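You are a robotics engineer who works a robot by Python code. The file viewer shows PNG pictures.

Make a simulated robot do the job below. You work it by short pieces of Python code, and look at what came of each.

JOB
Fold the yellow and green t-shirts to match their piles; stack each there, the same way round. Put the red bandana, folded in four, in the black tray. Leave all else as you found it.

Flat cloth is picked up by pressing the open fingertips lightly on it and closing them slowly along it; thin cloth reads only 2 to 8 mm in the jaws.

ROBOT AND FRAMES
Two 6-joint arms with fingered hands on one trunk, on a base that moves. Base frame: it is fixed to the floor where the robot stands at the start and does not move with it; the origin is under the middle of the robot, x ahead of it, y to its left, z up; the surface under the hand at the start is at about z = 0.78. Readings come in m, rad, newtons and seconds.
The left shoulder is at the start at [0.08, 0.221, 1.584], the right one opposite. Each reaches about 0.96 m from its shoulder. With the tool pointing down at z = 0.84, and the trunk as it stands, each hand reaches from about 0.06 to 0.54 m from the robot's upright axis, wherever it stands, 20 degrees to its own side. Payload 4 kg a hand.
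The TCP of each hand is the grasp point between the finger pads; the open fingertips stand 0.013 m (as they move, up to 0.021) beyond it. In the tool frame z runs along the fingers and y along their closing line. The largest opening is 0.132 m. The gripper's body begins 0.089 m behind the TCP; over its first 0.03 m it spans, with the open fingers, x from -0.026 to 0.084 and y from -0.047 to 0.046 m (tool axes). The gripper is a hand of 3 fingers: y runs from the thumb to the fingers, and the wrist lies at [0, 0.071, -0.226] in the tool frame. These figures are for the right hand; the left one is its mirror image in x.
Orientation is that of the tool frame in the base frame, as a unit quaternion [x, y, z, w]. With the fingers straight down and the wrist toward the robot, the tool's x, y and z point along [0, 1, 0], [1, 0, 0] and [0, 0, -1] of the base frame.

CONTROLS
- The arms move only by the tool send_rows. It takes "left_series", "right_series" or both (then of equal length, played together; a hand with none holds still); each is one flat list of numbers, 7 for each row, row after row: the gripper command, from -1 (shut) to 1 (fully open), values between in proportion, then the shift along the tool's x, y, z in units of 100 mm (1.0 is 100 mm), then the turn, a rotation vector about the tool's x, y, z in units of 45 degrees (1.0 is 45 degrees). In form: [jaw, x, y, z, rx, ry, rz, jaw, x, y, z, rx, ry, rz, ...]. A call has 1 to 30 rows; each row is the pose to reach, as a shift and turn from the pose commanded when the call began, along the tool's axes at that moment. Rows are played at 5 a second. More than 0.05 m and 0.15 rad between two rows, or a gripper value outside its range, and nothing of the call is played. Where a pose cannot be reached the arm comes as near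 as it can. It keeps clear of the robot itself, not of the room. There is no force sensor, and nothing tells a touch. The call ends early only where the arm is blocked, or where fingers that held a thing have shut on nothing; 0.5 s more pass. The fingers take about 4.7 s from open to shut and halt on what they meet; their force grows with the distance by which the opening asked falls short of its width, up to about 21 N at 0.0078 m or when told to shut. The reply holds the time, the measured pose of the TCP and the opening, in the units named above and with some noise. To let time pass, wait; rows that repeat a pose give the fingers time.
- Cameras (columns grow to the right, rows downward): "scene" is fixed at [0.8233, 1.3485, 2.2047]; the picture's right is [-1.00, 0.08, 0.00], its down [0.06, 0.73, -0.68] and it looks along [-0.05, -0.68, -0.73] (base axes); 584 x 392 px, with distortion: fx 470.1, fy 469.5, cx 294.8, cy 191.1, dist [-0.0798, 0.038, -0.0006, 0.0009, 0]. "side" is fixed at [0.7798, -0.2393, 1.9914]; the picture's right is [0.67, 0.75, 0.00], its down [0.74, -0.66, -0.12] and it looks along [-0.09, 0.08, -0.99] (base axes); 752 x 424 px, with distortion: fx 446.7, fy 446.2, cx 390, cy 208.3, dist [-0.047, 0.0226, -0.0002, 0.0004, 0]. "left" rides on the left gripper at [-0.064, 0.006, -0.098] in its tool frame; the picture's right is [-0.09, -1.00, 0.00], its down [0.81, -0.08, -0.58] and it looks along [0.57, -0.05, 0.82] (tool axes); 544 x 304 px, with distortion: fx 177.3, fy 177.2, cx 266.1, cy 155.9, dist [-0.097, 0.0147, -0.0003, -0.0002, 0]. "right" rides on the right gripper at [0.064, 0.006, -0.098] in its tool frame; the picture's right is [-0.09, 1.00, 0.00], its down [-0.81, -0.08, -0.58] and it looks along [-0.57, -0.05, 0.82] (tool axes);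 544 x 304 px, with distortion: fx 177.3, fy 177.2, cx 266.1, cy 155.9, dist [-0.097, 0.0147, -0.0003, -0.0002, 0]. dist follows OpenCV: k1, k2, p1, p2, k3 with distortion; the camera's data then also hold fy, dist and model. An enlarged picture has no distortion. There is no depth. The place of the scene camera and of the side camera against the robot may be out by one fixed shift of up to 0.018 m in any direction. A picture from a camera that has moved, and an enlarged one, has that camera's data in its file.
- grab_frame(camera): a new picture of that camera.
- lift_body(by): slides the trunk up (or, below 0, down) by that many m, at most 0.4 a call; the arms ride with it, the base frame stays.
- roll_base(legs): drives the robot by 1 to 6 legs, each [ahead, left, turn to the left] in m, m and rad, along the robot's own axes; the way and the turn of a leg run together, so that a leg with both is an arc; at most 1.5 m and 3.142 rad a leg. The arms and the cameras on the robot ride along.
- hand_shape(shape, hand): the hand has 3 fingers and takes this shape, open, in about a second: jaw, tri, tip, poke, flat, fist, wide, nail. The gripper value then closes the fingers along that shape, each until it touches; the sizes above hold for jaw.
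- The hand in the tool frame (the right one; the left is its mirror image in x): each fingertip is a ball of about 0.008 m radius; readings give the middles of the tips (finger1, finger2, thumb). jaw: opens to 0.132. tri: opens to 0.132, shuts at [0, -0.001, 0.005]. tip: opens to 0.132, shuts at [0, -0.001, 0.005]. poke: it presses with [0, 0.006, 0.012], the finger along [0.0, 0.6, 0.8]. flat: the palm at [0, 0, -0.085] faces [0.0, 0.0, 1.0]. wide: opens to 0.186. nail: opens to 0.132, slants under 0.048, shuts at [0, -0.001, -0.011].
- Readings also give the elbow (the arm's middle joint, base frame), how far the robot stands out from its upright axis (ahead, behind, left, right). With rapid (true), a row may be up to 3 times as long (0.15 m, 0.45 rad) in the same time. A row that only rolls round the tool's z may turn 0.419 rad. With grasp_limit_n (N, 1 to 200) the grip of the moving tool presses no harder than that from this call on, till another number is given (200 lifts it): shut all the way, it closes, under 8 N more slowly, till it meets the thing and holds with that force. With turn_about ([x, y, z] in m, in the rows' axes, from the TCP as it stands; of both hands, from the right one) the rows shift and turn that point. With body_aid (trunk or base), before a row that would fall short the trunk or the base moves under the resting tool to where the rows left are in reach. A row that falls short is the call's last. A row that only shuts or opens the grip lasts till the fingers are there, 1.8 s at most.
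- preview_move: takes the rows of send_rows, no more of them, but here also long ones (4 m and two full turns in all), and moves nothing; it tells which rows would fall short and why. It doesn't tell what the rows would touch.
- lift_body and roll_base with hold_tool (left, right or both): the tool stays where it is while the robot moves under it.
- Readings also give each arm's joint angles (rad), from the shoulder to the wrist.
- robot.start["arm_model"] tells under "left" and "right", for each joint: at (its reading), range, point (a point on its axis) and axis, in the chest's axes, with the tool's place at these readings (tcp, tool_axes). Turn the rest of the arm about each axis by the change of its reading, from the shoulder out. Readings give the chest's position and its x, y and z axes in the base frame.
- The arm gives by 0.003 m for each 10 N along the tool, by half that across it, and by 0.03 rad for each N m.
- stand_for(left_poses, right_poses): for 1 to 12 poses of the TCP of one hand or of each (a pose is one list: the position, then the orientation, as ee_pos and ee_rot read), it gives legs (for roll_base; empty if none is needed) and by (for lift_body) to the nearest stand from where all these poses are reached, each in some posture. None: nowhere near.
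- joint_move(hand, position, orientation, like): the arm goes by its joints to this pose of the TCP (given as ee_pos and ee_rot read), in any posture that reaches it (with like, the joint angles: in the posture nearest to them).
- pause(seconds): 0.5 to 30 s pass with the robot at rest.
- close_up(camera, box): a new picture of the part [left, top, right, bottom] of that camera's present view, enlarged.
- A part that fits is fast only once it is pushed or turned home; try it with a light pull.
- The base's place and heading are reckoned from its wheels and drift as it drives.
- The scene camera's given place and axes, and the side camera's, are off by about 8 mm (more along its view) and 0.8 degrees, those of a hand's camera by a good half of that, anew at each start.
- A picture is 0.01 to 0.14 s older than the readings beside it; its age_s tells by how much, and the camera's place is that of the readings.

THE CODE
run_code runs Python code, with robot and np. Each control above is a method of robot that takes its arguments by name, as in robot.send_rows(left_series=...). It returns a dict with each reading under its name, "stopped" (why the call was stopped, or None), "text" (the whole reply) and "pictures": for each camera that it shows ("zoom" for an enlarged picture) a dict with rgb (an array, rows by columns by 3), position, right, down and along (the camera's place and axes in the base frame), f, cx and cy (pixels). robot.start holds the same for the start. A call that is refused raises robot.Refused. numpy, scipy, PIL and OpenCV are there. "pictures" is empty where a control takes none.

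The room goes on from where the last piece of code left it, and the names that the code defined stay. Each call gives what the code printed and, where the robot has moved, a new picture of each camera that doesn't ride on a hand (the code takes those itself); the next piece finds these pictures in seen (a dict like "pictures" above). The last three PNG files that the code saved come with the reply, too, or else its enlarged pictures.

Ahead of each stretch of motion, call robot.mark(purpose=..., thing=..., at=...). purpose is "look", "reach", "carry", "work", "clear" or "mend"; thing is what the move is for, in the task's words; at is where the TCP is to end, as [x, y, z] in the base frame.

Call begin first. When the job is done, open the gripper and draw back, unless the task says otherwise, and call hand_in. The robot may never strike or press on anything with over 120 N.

Request:
begin()

```text
The code runs in /workdir/runs/start0.
clock: 0.0
left_ee_pos: [0.5622, -0.084, 1.032]
left_ee_rot: [0.707, 0.707, 0.0, -0.001]
left_grip_width: 0.1319
left_shape: jaw
left_fingertips: [[-0.0123, 0.0741, 0.005], [0.012, 0.0745, 0.0052], [0.0006, -0.0752, 0.0036]]
left_joint angles: [-0.504, 0.803, 0.0, 0.609, 0.351, -2.019, 0.559]
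left_elbow: [0.339, 0.078, 1.351]
right_ee_pos: [0.4353, -0.4716, 0.9249]
right_ee_rot: [0.708, 0.706, -0.001, -0.002]
right_grip_width: 0.1319
right_shape: jaw
right_fingertips: [[0.012, 0.0739, 0.0049], [-0.0125, 0.0744, 0.0049], [0.0002, -0.075, 0.004]]
right_joint angles: [0.532, 0.335, 0.0, 1.082, -0.368, -2.016, -0.588]
right_elbow: [0.217, -0.302, 1.242]
trunk travel left (down, up): [-0.837, 0.003]
robot x, y, heading: [-0.0001, 0.0043, -0.001]
stands out: [0.7, 0.29, 0.32, 0.53]
chest position: [0.0045, -0.0024, 1.584]
chest axes: [[1.0, 0.0, -0.0029], [0.0, 1.0, 0.0015], [0.0029, -0.0015, 1.0]]
at 0 s; pictures: scene, side
```

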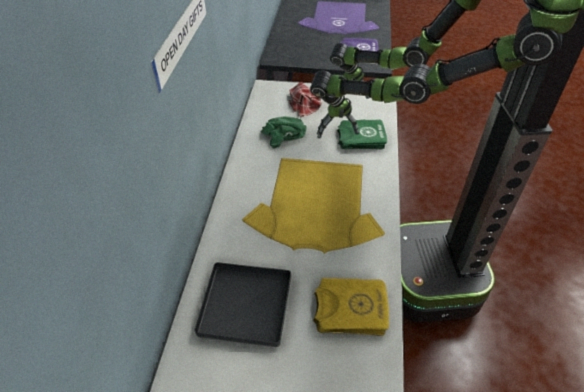

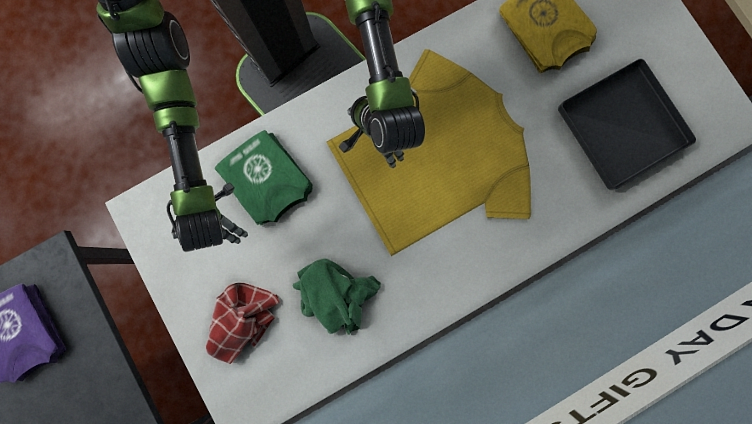

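```python
import numpy as np, cv2
from PIL import Image
print(robot.start.keys())
print(robot.start['arm_model'])
for k,v in robot.start['pictures'].items():
    print(k,{a:b for a,b in v.items() if a!='rgb'})
r=robot.close_up(camera='side',box=[470,0,630,100]); Image.fromarray(r['pictures']['zoom']['rgb']).save('a.png'); print({a:b for a,b in r['pictures']['zoom'].items() if a!='rgb'}, r['pictures']['zoom']['rgb'].shape)
r=robot.close_up(camera='side',box=[190,115,340,235]); Image.fromarray(r['pictures']['zoom']['rgb']).save('b.png')
r=robot.close_up(camera='side',box=[190,240,400,380]); Image.fromarray(r['pictures']['zoom']['rgb']).save('c.png')
```

```text
dict_keys(['stopped', 'text', 'clock', 'left_ee_pos', 'left_ee_rot', 'left_grip_width', 'left_shape', 'left_fingertips', 'left_joint angles', 'left_elbow', 'right_ee_pos', 'right_ee_rot', 'right_grip_width', 'right_shape', 'right_fingertips', 'right_joint angles', 'right_elbow', 'trunk travel left (down, up)', 'robot x, y, heading', 'stands out', 'chest position', 'chest axes', 'pictures', 'arm_model'])
{'left': {'at': [-0.50423, 0.80303, 0.0, 0.60912, 0.35151, -2.02022, 0.55851], 'range': [[-1.8675, 1.8675], [-1.15192, 2.16421], [0.0, 0.0], [0.03491, 2.56563], [-2.86234, 2.86234], [-2.00713, 2.00713], [-3.00197, 3.00197]], 'point': [[0.0751, 0.2233, 0.1036], [0.0754, 0.2232, 0.0], [0.1465, 0.184, -0.0778], [0.3354, 0.0798, -0.2321], [0.4249, 0.0304, -0.2865], [0.6261, -0.0807, -0.3225], [0.5813, -0.0807, -0.3763]], 'axis': [[-0.0029, 0.0015, 1.0], [-0.4831, -0.8755, -0.0001], [0.0, 0.0, 0.0], [-0.4831, -0.8755, -0.0001], [-0.865, 0.4773, 0.1546], [-0.407, -0.8478, 0.34], [0.64, 0.0009, 0.7684]], 'slides': [False, False, False, False, False, False, False], 'tcp': [0.5562, -0.0809, -0.5483], 'tool_axes': [[-0.0002,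 1.0, -0.001], [1.0, 0.0002, 0.0036], [0.0036, -0.001, -1.0]]}, 'right': {'at': [0.5325, 0.33493, 0.0, 1.08228, -0.36914, -2.01551, -0.58748], 'range': [[-1.8675, 1.8675], [-1.15192, 2.16421], [0.0, 0.0], [0.03491, 2.56563], [-2.86234, 2.86234], [-2.00713, 2.00713], [-3.00197, 3.00197]], 'point': [[0.0751, -0.2183, 0.1043], [0.0754, -0.2185, 0.0007], [0.1075, -0.2374, -0.1054], [0.2134, -0.2997, -0.3405], [0.3018, -0.3518, -0.3944], [0.4999, -0.4685, -0.4292], [0.4551, -0.4685, -0.483]], 'axis': [[0.0029, -0.0015, -1.0], [-0.5076, -0.8616, -0.0002], [0.0, 0.0, 0.0], [-0.5076, -0.8616, -0.0002], [0.8519, -0.5019, -0.1497], [-0.4269, -0.831, 0.3565], [-0.6404, -0.0005, -0.7681]], 'slides': [False, False, False, False, False, False, False], 'tcp': [0.4299, -0.4688, -0.6551], 'tool_axes': [[0.0015, 1.0, -0.0019], [1.0, -0.0015, 0.0032], [0.0032, -0.0019, -1.0]]}}
scene {'position': array([0.8233, 1.3485, 2.2047]), 'right': array([-0.9971,  0.0762,  0.    ]), 'down': array([ 0.0557,  0.729 , -0.6822]), 'along': array([-0.052 , -0.6802, -0.7312]), 'f': 470.1, 'cx': 294.8, 'cy': 191.1, 'fy': 469.5, 'dist': array([-0.0798,  0.038 , -0.0006,  0.0009,  0.    ]), 'model': 'radial', 'age_s': 0.075}
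right {'position': array([ 0.4417, -0.4071,  1.0226]), 'right': array([ 0.9955, -0.0944, -0.0027]), 'down': array([-0.0757, -0.815 ,  0.5745]), 'along': array([-0.0564, -0.5717, -0.8185]), 'f': 177.3, 'cx': 266.1, 'cy': 155.9, 'fy': 177.2, 'dist': array([-0.097 ,  0.0147, -0.0003, -0.0002,  0.    ]), 'model': 'radial', 'age_s': 0.026}
left {'position': array([ 0.5682, -0.1484,  1.1301]), 'right': array([-0.9957, -0.0927,  0.002 ]), 'down': array([-0.0746,  0.8135,  0.5768]), 'along': array([-0.0551,  0.5742, -0.8168]), 'f': 177.3, 'cx': 266.1, 'cy': 155.9, 'fy': 177.2, 'dist': array([-0.097 ,  0.0147, -0.0003, -0.0002,  0.    ]), 'model': 'radial', 'age_s': 0.03}
side {'position': array([ 0.7798, -0.2393,  1.9914]), 'right': array([0.6659, 0.7461, 0.    ]), 'down': array([ 0.7407, -0.6611, -0.1194]), 'along': array([-0.0891,  0.0795, -0.9928]), 'f': 446.7, 'cx': 390.0, 'cy': 208.3, 'fy': 446.2, 'dist': array([-0.047 ,  0.0226, -0.0002,  0.0004,  0.    ]), 'model': 'radial', 'age_s': 0.108}
{'position': array([ 0.7798, -0.2393,  1.9914]), 'right': array([0.6659, 0.7461, 0.    ]), 'down': array([ 0.7407, -0.6611, -0.1194]), 'along': array([-0.0891,  0.0795, -0.9928]), 'f': 1816.8, 'cx': -284.1, 'cy': 863.0, 'age_s': 0.108} (421, 752, 3)
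at 0 s; pictures: a.png, b.png, c.png
```

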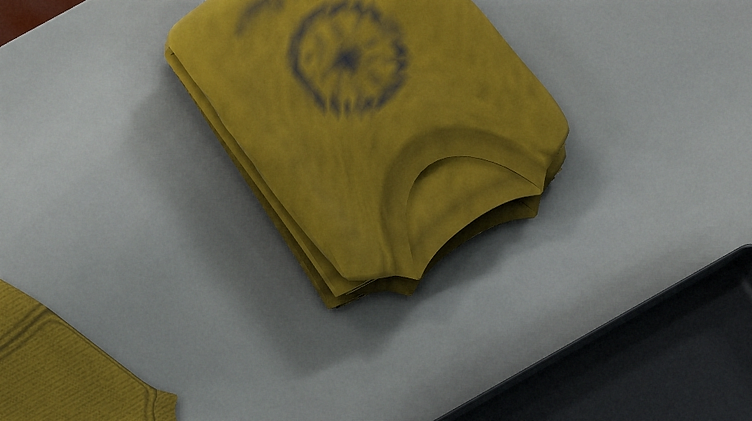

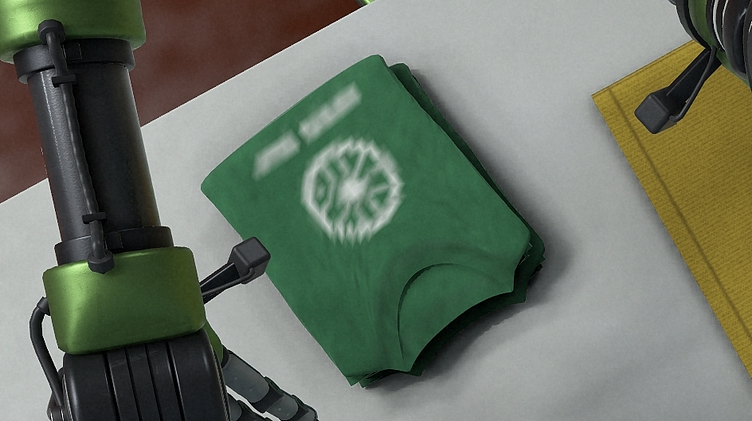

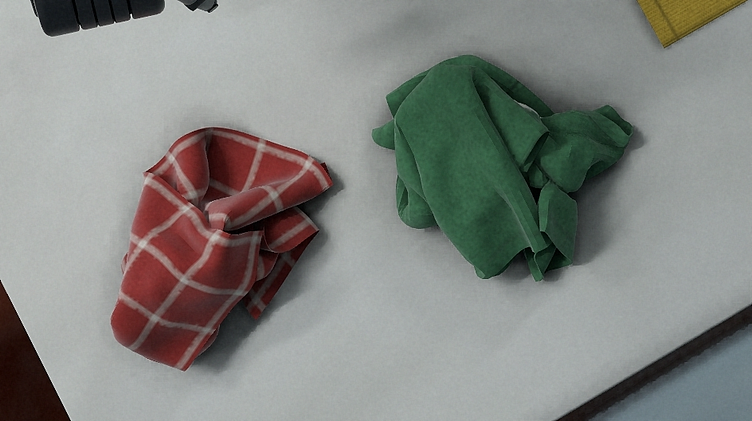

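```python
def proj(p,P):
    P=np.asarray(P,float); d=P-p['position']
    x=d@p['right']; y=d@p['down']; z=d@p['along']
    x=x/z;y=y/z
    if 'dist' in p:
        k1,k2,p1,p2,k3=p['dist']; r2=x*x+y*y; c=1+k1*r2+k2*r2*r2+k3*r2**3
        x,y=x*c+2*p1*x*y+p2*(r2+2*x*x), y*c+p1*(r2+2*y*y)+2*p2*x*y
    return np.stack([p['f']*x+p['cx'],p.get('fy',p['f'])*y+p['cy']],-1)
def ray(p,u,v):
    if 'dist' in p:
        K=np.array([[p['f'],0,p['cx']],[0,p.get('fy',p['f']),p['cy']],[0,0,1]])
        x,y=cv2.undistortPointsIter(np.array([[[u,v]]],float),K,np.array(p['dist'],float),None,None,(3,50,1e-9))[0,0]
    else: x=(u-p['cx'])/p['f']; y=(v-p['cy'])/p['f']
    d=x*p['right']+y*p['down']+p['along']; return d/np.linalg.norm(d)
def hit(p,u,v,z=0.78):
    d=ray(p,u,v); return p['position']+d*(z-p['position'][2])/d[2]
def tri(obs):
    A=np.zeros((3,3));b=np.zeros(3)
    for p,u,v in obs:
        d=ray(p,u,v);M=np.eye(3)-np.outer(d,d);A+=M;b+=M@p['position']
    X=np.linalg.solve(A,b)
    return X,[float(np.linalg.norm(np.cross(X-p['position'],ray(p,u,v)))) for p,u,v in obs]
def ortho(p,x0,x1,y0,y1,z=0.78,s=1000,grid=0.05,name=None,gain=1.0):
    # picture: up=+x, left=+y
    H=int(round((x1-x0)*s));W=int(round((y1-y0)*s))
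    Y,X=np.meshgrid(y1-np.arange(W)/s,x1-np.arange(H)/s)
    uv=proj(p,np.stack([X,Y,np.full_like(X,z)],-1)).astype(np.float32)
    im=cv2.remap(p['rgb'],uv[...,0],uv[...,1],cv2.INTER_CUBIC)
    im=np.clip(im.astype(float)*gain,0,255).astype(np.uint8)
    if grid:
        ov=im.copy()
        for x in np.arange(np.ceil(x0/grid-1e-6)*grid,x1,grid):
            r=int(round((x1-x)*s));cv2.line(ov,(0,r),(W,r),(0,255,255),1)
        for y in np.arange(np.ceil(y0/grid-1e-6)*grid,y1,grid):
            c=int(round((y1-y)*s));cv2.line(ov,(c,0),(c,H),(0,255,255),1)
        im=cv2.addWeighted(im,0.8,ov,0.2,0)
        for x in np.arange(np.ceil(x0/grid-1e-6)*grid,x1,grid):
            r=int(round((x1-x)*s));cv2.putText(im,'%.2f'%x,(0,r+4),0,0.36,(0,0,255),1,cv2.LINE_AA)
        for y in np.arange(np.ceil(y0/grid-1e-6)*grid,y1,grid):
            c=int(round((y1-y)*s));cv2.putText(im,'%.2f'%y,(c-15,11),0,0.36,(0,0,255),1,cv2.LINE_AA)
    if name: Image.fromarray(im).save(name)
    return im
P0=robot.start['pictures']
ortho(P0['side'],0.2,1.1,-0.9,0.9,s=800,name='a.png',grid=0.1)
ortho(P0['scene'],0.2,1.1,-0.9,0.9,s=800,name='b.png',grid=0.1)
Image.fromarray(np.vstack([P0['left']['rgb'],P0['right']['rgb']])).resize((1088,1216),Image.LANCZOS).save('c.png')
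```

```text
at 0 s; pictures: a.png, b.png, c.png
```

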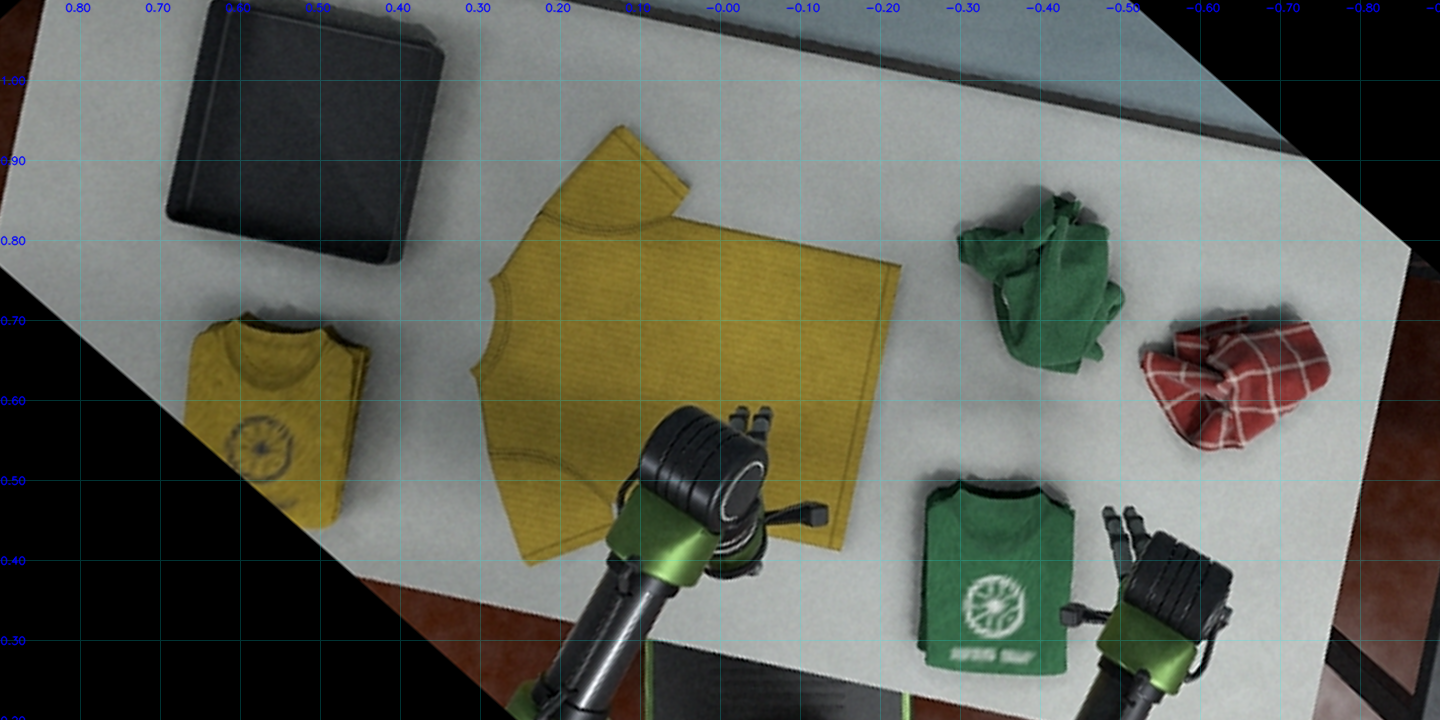

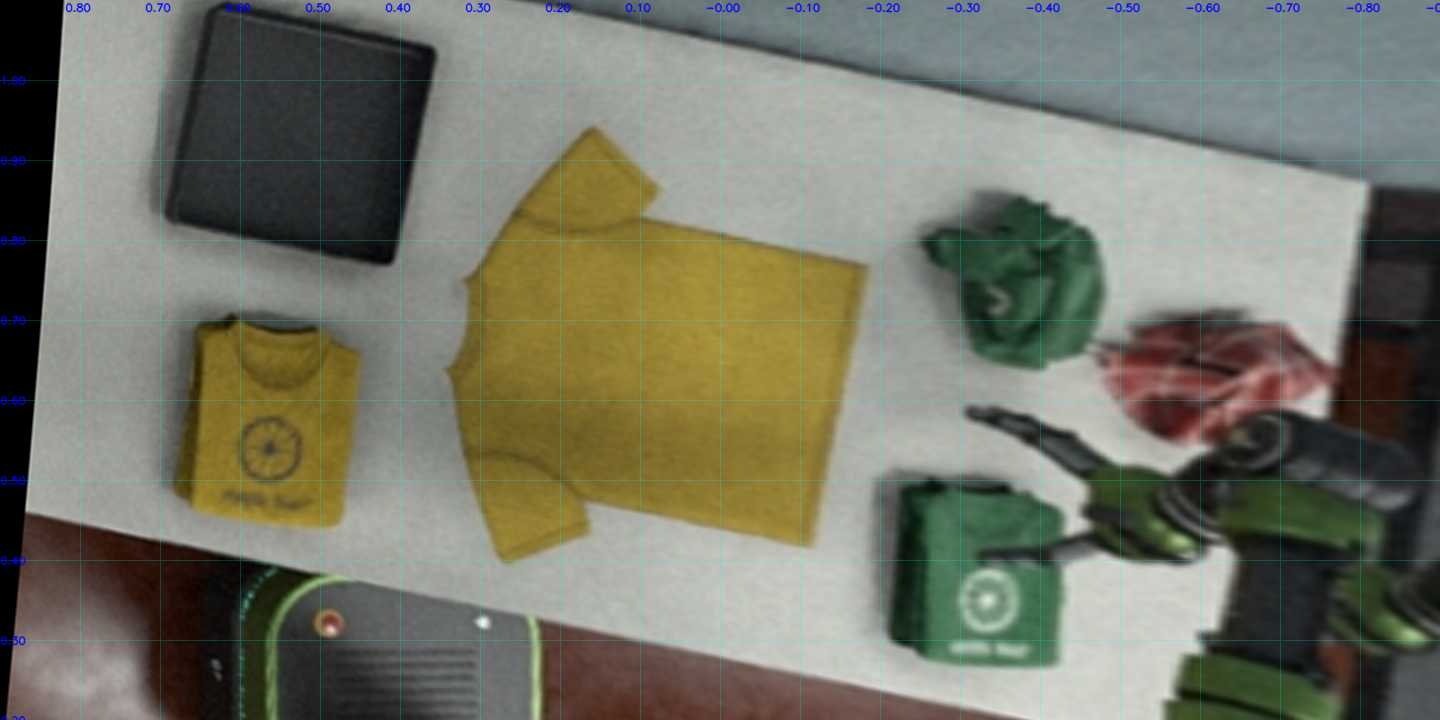

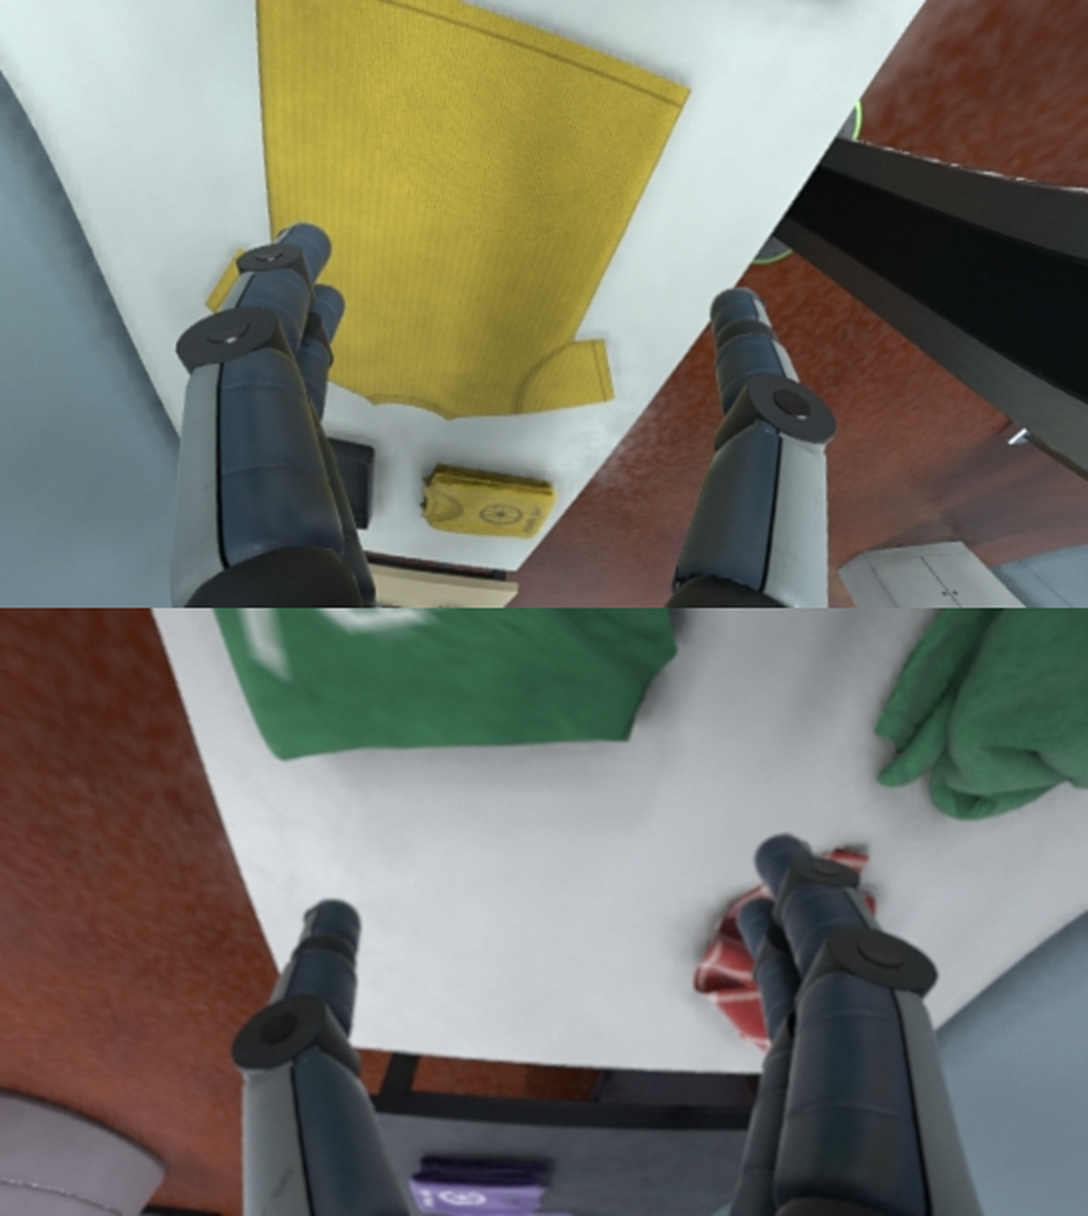

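```python
from scipy.spatial.transform import Rotation as Rot, Slerp
def zoomat(cam,P,half=30,base=None):
    p=(base or P0)[cam]; u,v=proj(p,P); H,W=p['rgb'].shape[:2]
    hw=half; hh=half*H/W
    u=np.clip(u,hw,W-hw);v=np.clip(v,hh,H-hh)
    r=robot.close_up(camera=cam,box=[float(u-hw),float(v-hh),float(u+hw),float(v+hh)])
    return r['pictures']['zoom']
def tips(r,h):
    R=Rot.from_quat(r[h+'_ee_rot']).as_matrix()
    return np.array(r[h+'_ee_pos'])+np.array(r[h+'_fingertips'])@R.T
def draw(z,pts,col=(255,0,0)):
    im=z['rgb'].copy()
    for q in proj(z,pts):
        cv2.drawMarker(im,(int(round(q[0])),int(round(q[1]))),col,cv2.MARKER_CROSS,8,1)
    return im
S=robot.start
Z0={}
for cam in ['side','scene']:
    ims=[]
    for h in ['left','right']:
        z=zoomat(cam,S[h+'_ee_pos'],half=55); Z0[cam,h]=z
        ims.append(draw(z,tips(S,h)))
        print(cam,h,proj(z,tips(S,h)).round(1).tolist(),z['f'])
    Image.fromarray(np.vstack(ims)).save(cam+'.png')
z1=zoomat('scene',[0.56,0.56,0.82],half=50); z2=zoomat('scene',[0.38,-0.33,0.82],half=45)
Image.fromarray(np.vstack([z1['rgb'],z2['rgb']])).save('c.png')
```

```text
side left [[499.3, 404.5], [555.5, 356.9], [227.2, 46.9]] 3009.0
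side right [[539.3, 342.4], [487.2, 389.0], [251.4, 55.8]] 2988.5
scene left [[190.4, 196.5], [193.2, 217.4], [390.2, 196.0]] 2467.5
scene right [[209.7, 213.4], [205.7, 197.5], [372.8, 197.1]] 2450.5
at 0 s; pictures: side.png, scene.png, c.png
```

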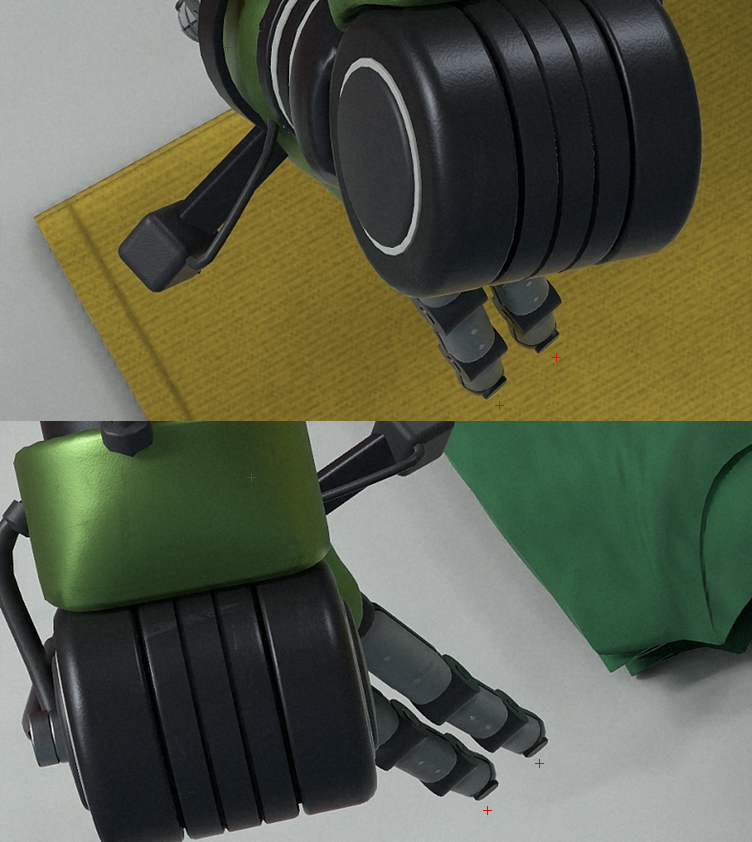

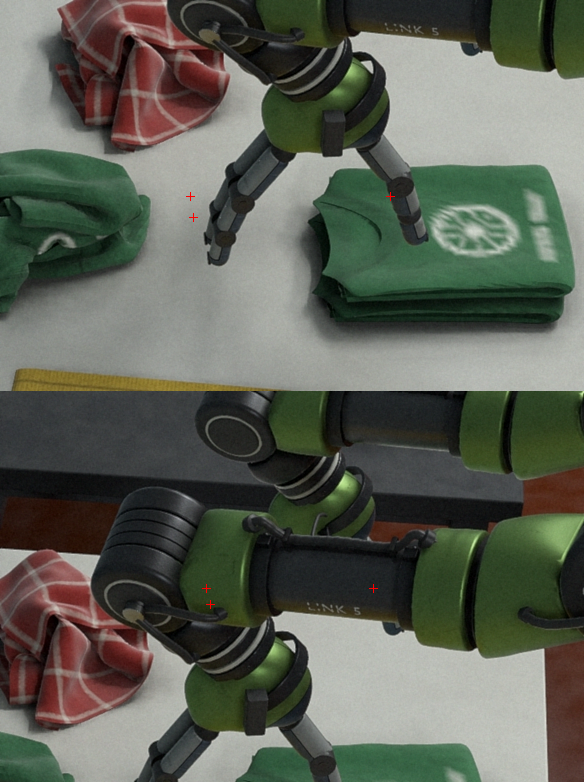

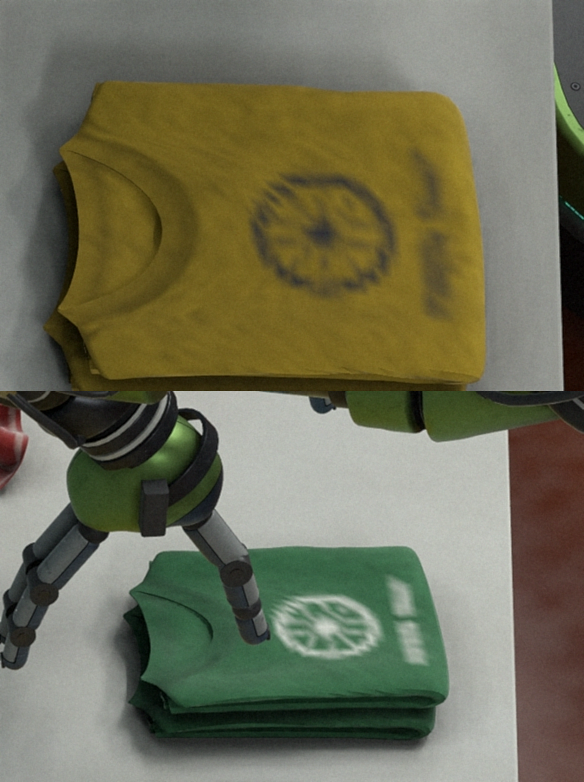

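```python
feat={'hemN':(0.415,-0.13),'hemF':(0.77,-0.205),'slF1':(0.945,0.14),'slF2':(0.865,0.06),'slN1':(0.395,0.255),'slN2':(0.435,0.15),'neckN':(0.637,0.325),'neckF':(0.752,0.30)}
ZZ={}
def patch(z,P,n=110,k=2):
    u,v=proj(z,P);u=int(u);v=int(v)
    im=cv2.copyMakeBorder(z['rgb'],400,400,400,400,cv2.BORDER_CONSTANT)
    return im[v+400-n:v+400+n,u+400-n:u+400+n].copy(),(u-n,v-n)
for cam in ['side','scene','left']:
    ims=[]
    for k,(x,y) in feat.items():
        z=zoomat(cam,[x,y,0.78],half={'side':62,'scene':48,'left':60}[cam])
        im,o=patch(z,[x,y,0.78],n=130); ZZ[cam,k]=(z,o)
        cv2.putText(im,k,(2,12),0,0.45,(255,0,0),1); ims.append(im)
    Image.fromarray(np.vstack([np.hstack(ims[:4]),np.hstack(ims[4:])])).save(cam+'.png')
```

```text
at 0 s; pictures: side.png, scene.png, left.png
```

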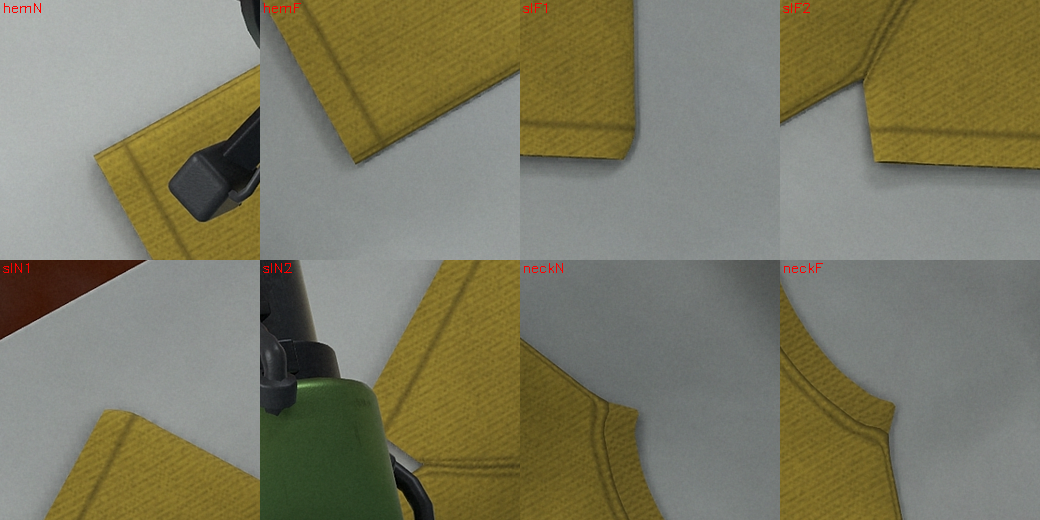

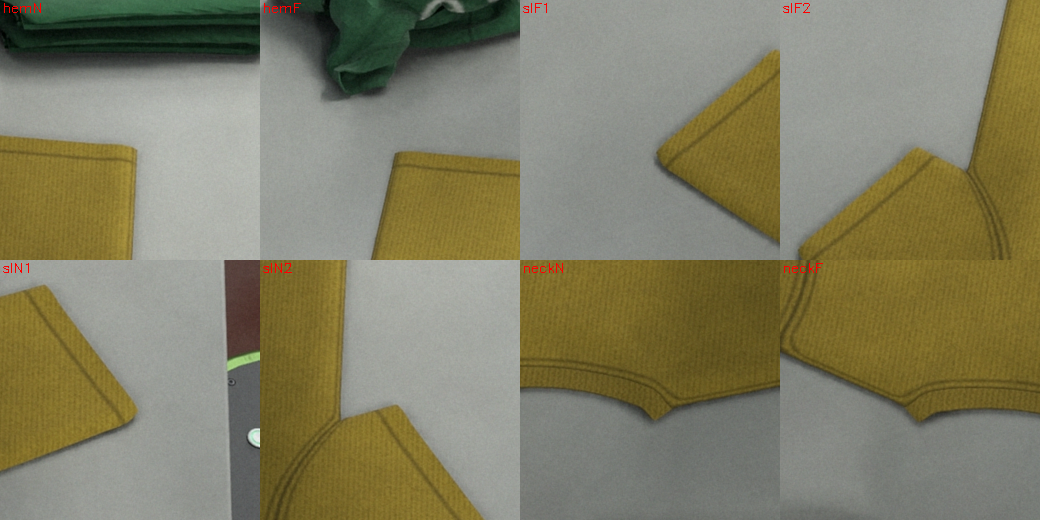

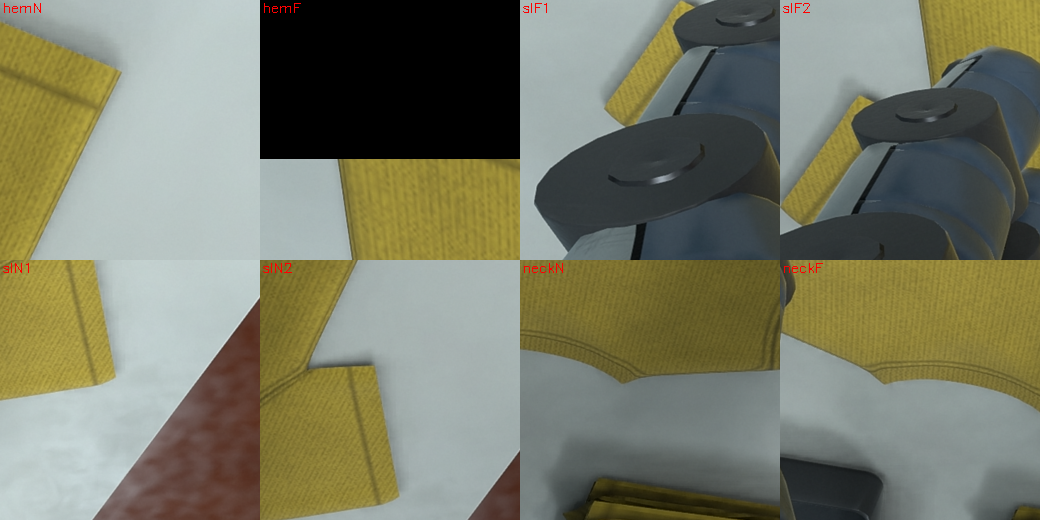

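```python
OBS=[]  # (cam, pic, u, v, name, sigma_px)
def addp(cam,k,name,U,V,sg=2):
    i=list(feat).index(k); z,o=ZZ[cam,k]
    OBS.append((cam,z,o[0]+U-260*(i%4),o[1]+V-260*(i//4),name,sg))
for a in [('hemN','hemN',94,156),('hemF','hemF',356,163),('slF1','slF1',624,158),('slF2','slF2',875,161),('slF2','pitF',863,80),('slN1','slN1',105,409),('slN2','pitN',420,467),('neckN','neckN',638,410),('neckF','neckF',895,405)]: addp('side',*a)
for a in [('hemN','hemN',136,149),('hemF','hemF',397,152),('slF1','slF1',657,152),('slF2','slF2',917,147),('slF2','pitF',969,171),('slN1','slN1',137,410),('slN2','pitN',340,419),('slN2','slN2',398,404),('neckN','neckN',654,421),('neckF','neckF',920,422)]: addp('scene',*a)
for a in [('hemN','hemN',121,72),('slF1','slF1',604,109),('slF2','slF2',861,95),('slN1','slN1',116,376),('slN2','pitN',308,368),('slN2','slN2',374,365),('neckN','neckN',623,383),('neckF','neckF',885,384)]: addp('left',*a)
feat2={'tNR':(0.15,-0.73,0.78),'tFR':(0.88,-0.86,0.78),'gN':(0.26,-0.43,0.83),'gF':(0.465,-0.44,0.83),'tNL':(0.49,0.98,0.78),'tFL':(1.2,0.84,0.78)}
ZZ2={}
for cam in ['side','scene','right']:
    ims=[]
    for k,P in feat2.items():
        try:
            z=zoomat(cam,P,half={'side':62,'scene':48,'right':60}[cam])
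            im,o=patch(z,P,n=130); assert im.shape[:2]==(260,260)
        except Exception as e:
            im=np.zeros((260,260,3),np.uint8);o=None
        ZZ2[cam,k]=(z,o)
        cv2.putText(im,k,(2,12),0,0.45,(255,0,0),1); ims.append(im)
    Image.fromarray(np.vstack([np.hstack(ims[:3]),np.hstack(ims[3:])])).save(cam+'.png')
```

```text
at 0 s; pictures: side.png, scene.png, right.png
```

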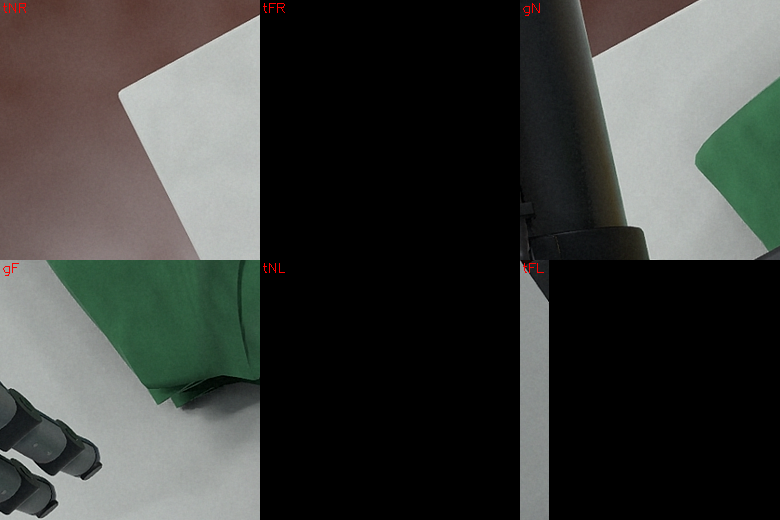

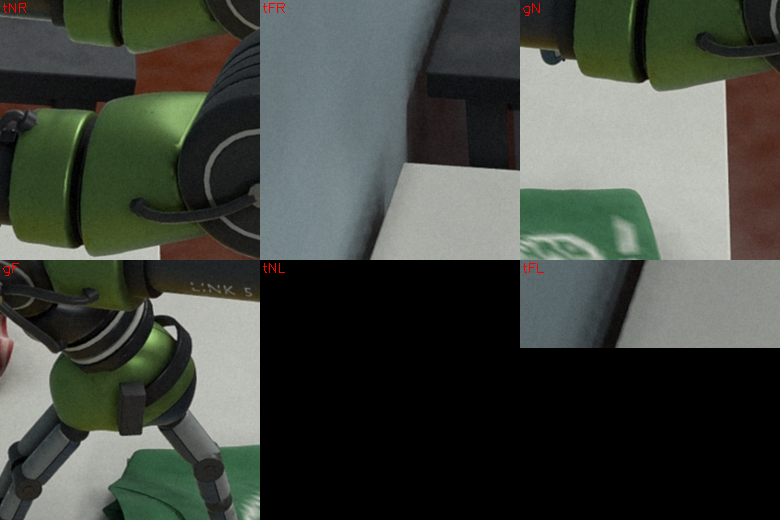

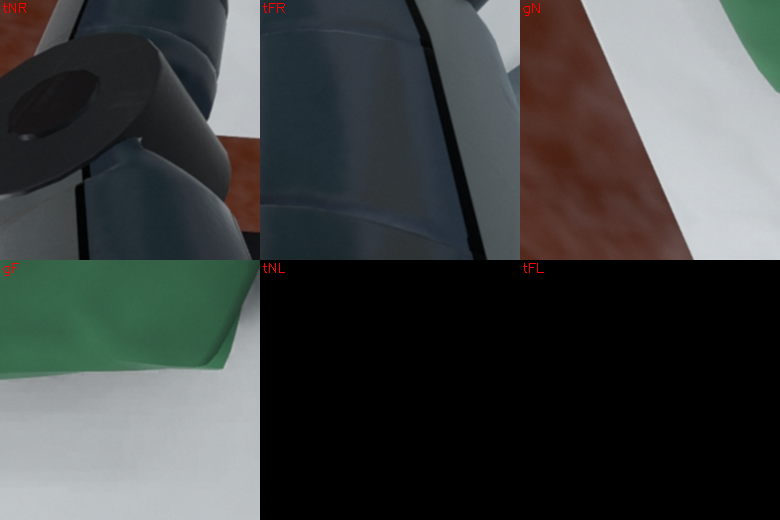

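```python
from scipy.optimize import least_squares
KN={}
for h in ['left','right']:
    for i,t in enumerate(tips(S,h)): KN[h+str(i)]=t
OBS+= [('side',Z0['side','left'],487,383,'left0',4),('side',Z0['side','left'],542,337,'left1',4),('side',Z0['side','right'],530,322,'right0',4),('side',Z0['side','right'],481,365,'right1',4),
       ('scene',Z0['scene','left'],217,257,'left1',3),('scene',Z0['scene','left'],418,236,'left2',3)]
z,o=ZZ2['side','gF'];OBS.append(('side',z,o[0]+158,o[1]+405-260,'~gF',2))
z,o=ZZ2['right','gF'];OBS.append(('right',z,o[0]+223,o[1]+368-260,'~gF',3))
CAL={c:np.zeros(6) for c in ['side','scene','left','right']}
def corr(p,cam,c=None):
    c=CAL[cam] if c is None else c
    q=dict(p)
    if cam in('side','scene'):
        R=Rot.from_rotvec(c[3:]).as_matrix(); q['position']=p['position']+c[:3]
    else:
        # correction is fixed in the tool frame; p['toolR'] needed
        T=p['toolR']; R=T@Rot.from_rotvec(c[3:]).as_matrix()@T.T; q['position']=p['position']+T@c[:3]
    for k in('right','down','along'): q[k]=R@p[k]
    return q
for o in OBS:
    if o[0] in('left','right'): o[1]['toolR']=Rot.from_quat(S[o[0]+'_ee_rot']).as_matrix()
def bundle(OBS,verbose=True):
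    names=sorted({o[4] for o in OBS if o[4] not in KN})
    cams=list(CAL)
    x0=[np.concatenate([CAL[c] for c in cams]),[0.783]]
    for n in names:
        o=[o for o in OBS if o[4]==n][0]; x0.append(hit(o[1],o[2],o[3],0.785))
    x0=np.concatenate(x0)
    def f(x):
        C={c:x[6*i:6*i+6] for i,c in enumerate(cams)};zt=x[24];X=dict(zip(names,x[25:].reshape(-1,3)));X.update(KN)
        r=[]
        for cam,p,u,v,n,sg in OBS: r+=list((proj(corr(p,cam,C[cam]),X[n])-[u,v])/sg)
        for c in cams:
            r+=list(C[c][:3]/(0.011 if c in('side','scene') else 0.003))+list(C[c][3:]/(0.01 if c in('side','scene') else 0.005))
        r.append((zt-0.784)/0.01)
        for n in names:
            if n[0]!='~': r.append((X[n][2]-zt)/0.0015)
        return np.array(r)
    s=least_squares(f,x0,loss='soft_l1')
    for i,c in enumerate(cams): CAL[c]=s.x[6*i:6*i+6]
    cov=np.linalg.inv(s.jac.T@s.jac)
    if verbose:
        for c in cams: print(c,CAL[c].round(4))
        print('zt',s.x[24],np.sqrt(cov[24,24]))
        print({n:x.round(4).tolist() for n,x in zip(names,s.x[25:].reshape(-1,3))})
        print('res',np.abs(s.fun[:2*len(OBS)]).max(),np.sqrt((s.fun[:2*len(OBS)]**2).mean()))
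    return dict(zip(names,s.x[25:].reshape(-1,3)))
X=bundle(OBS)
ortho(corr(P0['side'],'side'),0.1,1.2,-0.9,0.9,s=700,name='a.png',grid=0.1)
ortho(corr(P0['scene'],'scene'),0.1,1.2,-0.9,0.9,s=700,name='b.png',grid=0.1)
z=robot.close_up(camera='scene',box=[330,0,584,330])['pictures']['zoom'];Image.fromarray(z['rgb']).resize((1168,784)).save('c.png')
```

```text
side [-0.0034 -0.0019  0.0067 -0.0006 -0.0123 -0.002 ]
scene [ 0.0121 -0.0087  0.0049 -0.0118 -0.0035 -0.0002]
left [-0.0009 -0.0023 -0.0002  0.0021 -0.001  -0.0006]
right [-0.0004  0.     -0.0001 -0.     -0.0002  0.    ]
zt 0.7836770278624604 0.002423382984498327
{'hemF': [0.7822, -0.2289, 0.7836], 'hemN': [0.4259, -0.1529, 0.7839], 'neckF': [0.7644, 0.2884, 0.7833], 'neckN': [0.6525, 0.3123, 0.783], 'pitF': [0.8455, 0.0581, 0.7831], 'pitN': [0.4849, 0.1332, 0.7832], 'slF1': [0.9588, 0.1202, 0.784], 'slF2': [0.8773, 0.0359, 0.7841], 'slN1': [0.4069, 0.2362, 0.784], 'slN2': [0.4465, 0.1265, 0.7845], '~gF': [0.4871, -0.4379, 0.8287]}
res 1.4672439828333381 0.3927775250858447
at 0 s; pictures: a.png, b.png, c.png
```

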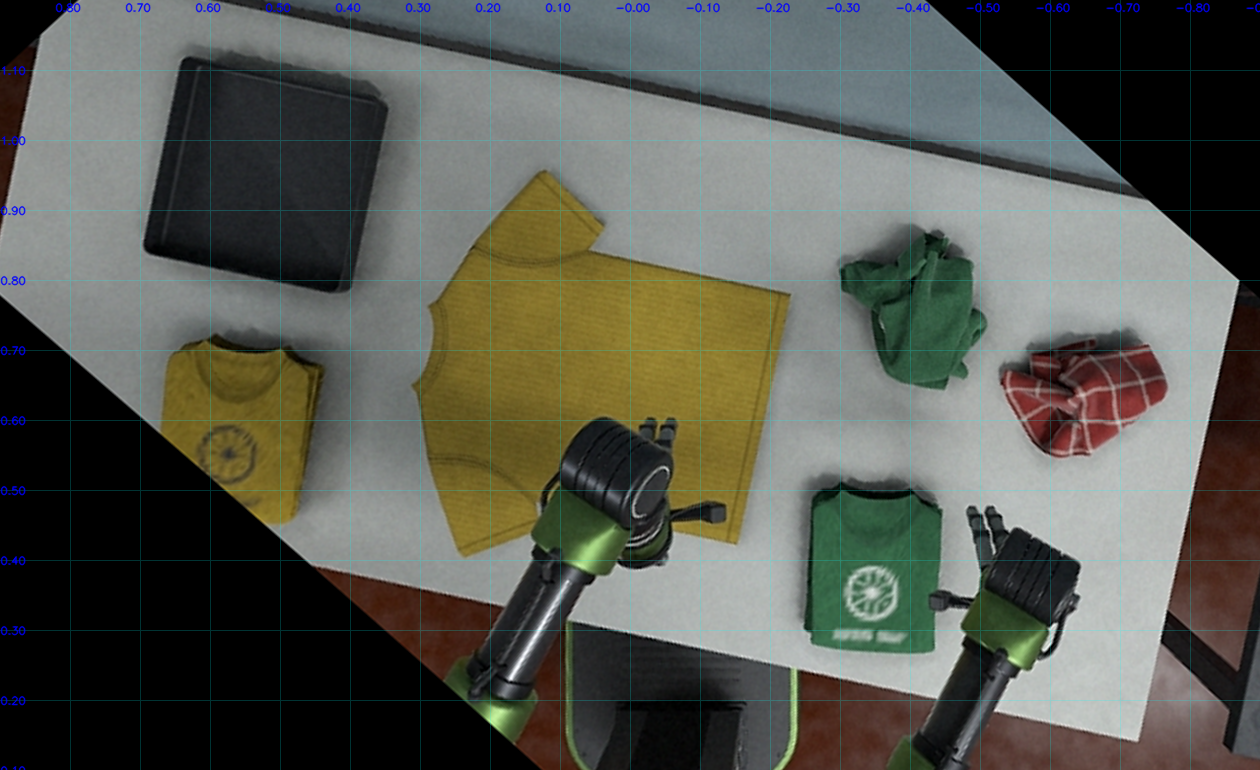

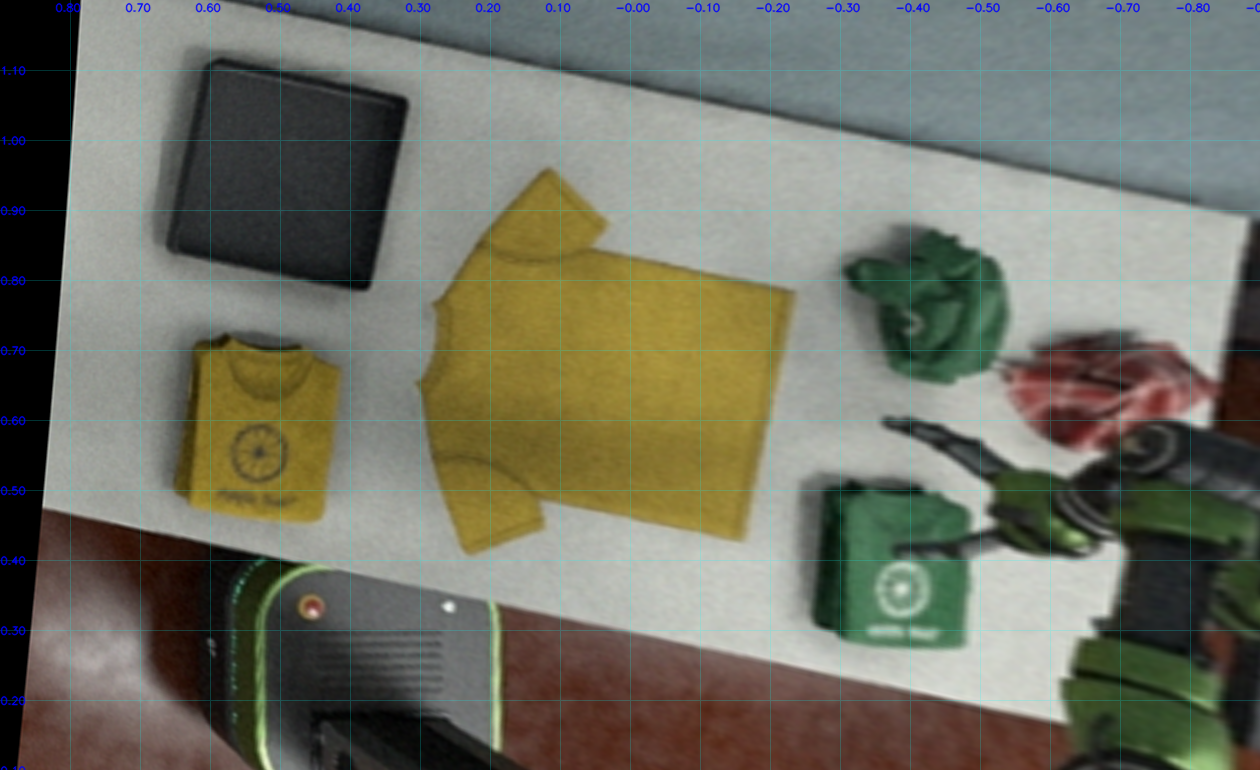

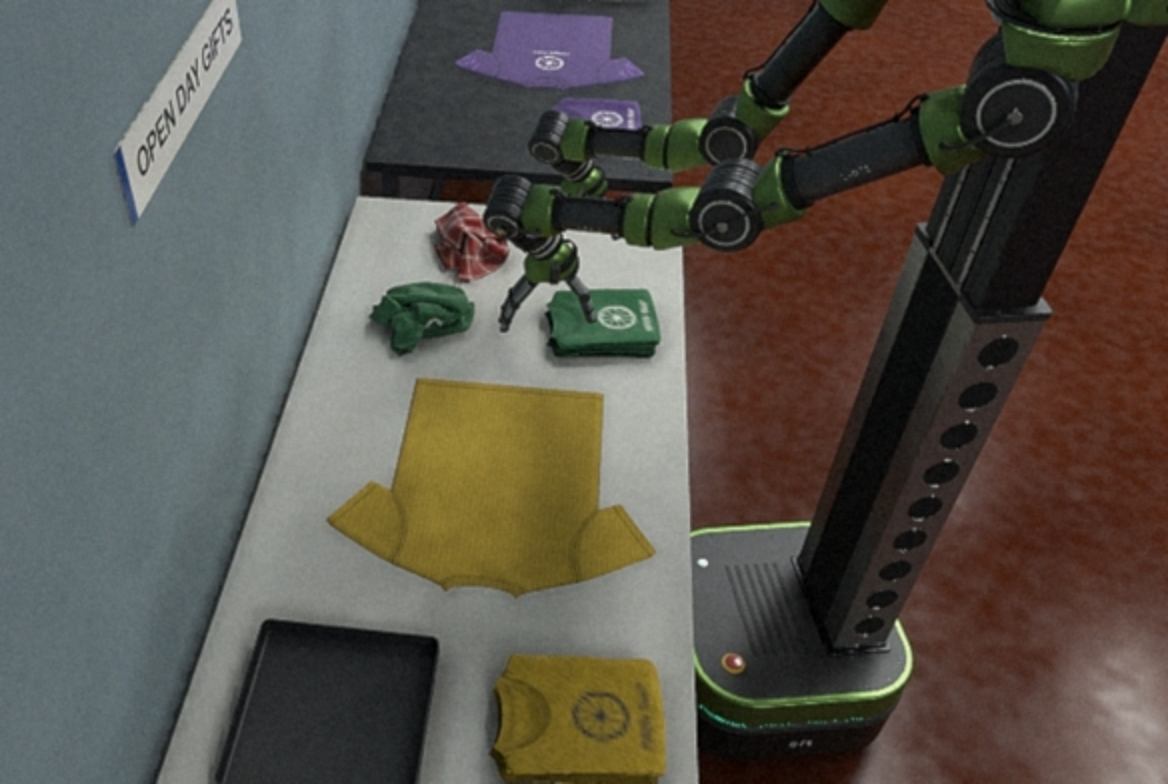

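```python
TH=np.radians(-12.0)
RT=Rot.from_euler('z',TH).as_matrix()   # table->base
def T2B(p): return np.asarray(p,float)@RT.T
def B2T(p): return np.asarray(p,float)@RT
for n,x in X.items(): print(n,B2T(x).round(4))
def orthoT(pics,u0,u1,v0,v1,z=0.782,s=1000,grid=0.05,name=None,gain=1.0):
    if isinstance(pics,dict): pics=[pics]
    H=int(round((u1-u0)*s));W=int(round((v1-v0)*s))
    V,U=np.meshgrid(v1-np.arange(W)/s,u1-np.arange(H)/s)
    P=T2B(np.stack([U,V,np.full_like(U,z)],-1))
    im=np.zeros((H,W,3),np.uint8);best=np.full((H,W),-1e9)
    for p in pics:
        uv=proj(p,P).astype(np.float32);h,w=p['rgb'].shape[:2]
        m=np.minimum(np.minimum(uv[...,0],w-1-uv[...,0]),np.minimum(uv[...,1],h-1-uv[...,1]))
        m[(P-p['position'])@p['along']<0.01]=-1
        t=cv2.remap(p['rgb'],uv[...,0],uv[...,1],cv2.INTER_CUBIC)
        k=(m>0)&(m>best);im[k]=t[k];best[k]=m[k]
    im=np.clip(im.astype(float)*gain,0,255).astype(np.uint8)
    if grid:
        ov=im.copy()
        us=np.arange(np.ceil(u0/grid-1e-6)*grid,u1,grid);vs=np.arange(np.ceil(v0/grid-1e-6)*grid,v1,grid)
        for x in us: r=int(round((u1-x)*s));cv2.line(ov,(0,r),(W,r),(0,255,255),1)
        for y in vs: c=int(round((v1-y)*s));cv2.line(ov,(c,0),(c,H),(0,255,255),1)
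        im=cv2.addWeighted(im,0.82,ov,0.18,0)
        for x in us: r=int(round((u1-x)*s));cv2.putText(im,'%.2f'%x,(0,r+4),0,0.38,(0,0,255),1,cv2.LINE_AA)
        for y in vs: c=int(round((v1-y)*s));cv2.putText(im,'%.2f'%y,(c-15,11),0,0.38,(0,0,255),1,cv2.LINE_AA)
    if name: Image.fromarray(im).save(name)
    return im
def tiles(cam,u0,u1,v0,v1,z=0.782,mag=3):
    p=corr(P0[cam],cam);H,W=p['rgb'].shape[:2]
    V,U=np.meshgrid(np.linspace(v0,v1,25),np.linspace(u0,u1,25))
    uv=proj(p,T2B(np.stack([U,V,np.full_like(U,z)],-1))).reshape(-1,2)
    uv=np.clip(uv,0,[W,H]); lo=uv.min(0);hi=uv.max(0)
    w=W/mag;h=H/mag;out=[]
    nx=max(1,int(np.ceil((hi[0]-lo[0]-0.1*w)/(0.88*w))));ny=max(1,int(np.ceil((hi[1]-lo[1]-0.1*h)/(0.88*h))))
    xs=np.linspace(lo[0]-0.02*w,hi[0]-0.98*w,nx) if nx>1 else [(lo[0]+hi[0]-w)/2]
    ys=np.linspace(lo[1]-0.02*h,hi[1]-0.98*h,ny) if ny>1 else [(lo[1]+hi[1]-h)/2]
    for x in xs:
        for y in ys:
            x=float(np.clip(x,0,W-w));y=float(np.clip(y,0,H-h))
            if not((uv[:,0]>=x)&(uv[:,0]<=x+w)&(uv[:,1]>=y)&(uv[:,1]<=y+h)).any(): continue
            out.append(corr(robot.close_up(camera=cam,box=[x,y,x+w,y+h])['pictures']['zoom'],cam))
    return out
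def top(cam,u0,u1,v0,v1,z=0.782,s=1200,mag=3,name=None,grid=0.05,gain=1.15):
    return orthoT(tiles(cam,u0,u1,v0,v1,z,mag),u0,u1,v0,v1,z,s,grid,name,gain)
a=top('side',0.28,0.64,0.5,0.86,z=0.828,s=1600,mag=4);b=top('scene',0.28,0.64,0.5,0.86,z=0.828,s=1600,mag=4)
Image.fromarray(np.hstack([a,b])).save('a.png')
a=top('side',0.28,0.64,-0.44,-0.08,z=0.828,s=1600,mag=4);b=top('scene',0.28,0.64,-0.44,-0.08,z=0.828,s=1600,mag=4)
Image.fromarray(np.hstack([a,b])).save('b.png')
a=top('side',0.6,1.02,0.5,0.92,z=0.81,s=1400,mag=3);b=top('scene',0.6,1.02,0.5,0.92,z=0.81,s=1400,mag=3)
Image.fromarray(np.hstack([a,b])).save('c.png')
```

```text
hemF [ 0.8127 -0.0612  0.7836]
hemN [ 0.4484 -0.061   0.7839]
neckF [0.6877 0.441  0.7833]
neckN [0.5733 0.4412 0.783 ]
pitF [0.815  0.2326 0.7831]
pitN [0.4466 0.2311 0.7832]
slF1 [0.9129 0.317  0.784 ]
slF2 [0.8507 0.2175 0.7841]
slN1 [0.3489 0.3156 0.784 ]
slN2 [0.4104 0.2166 0.7845]
~gF [ 0.5675 -0.327   0.8287]
at 0 s; pictures: a.png, b.png, c.png
```

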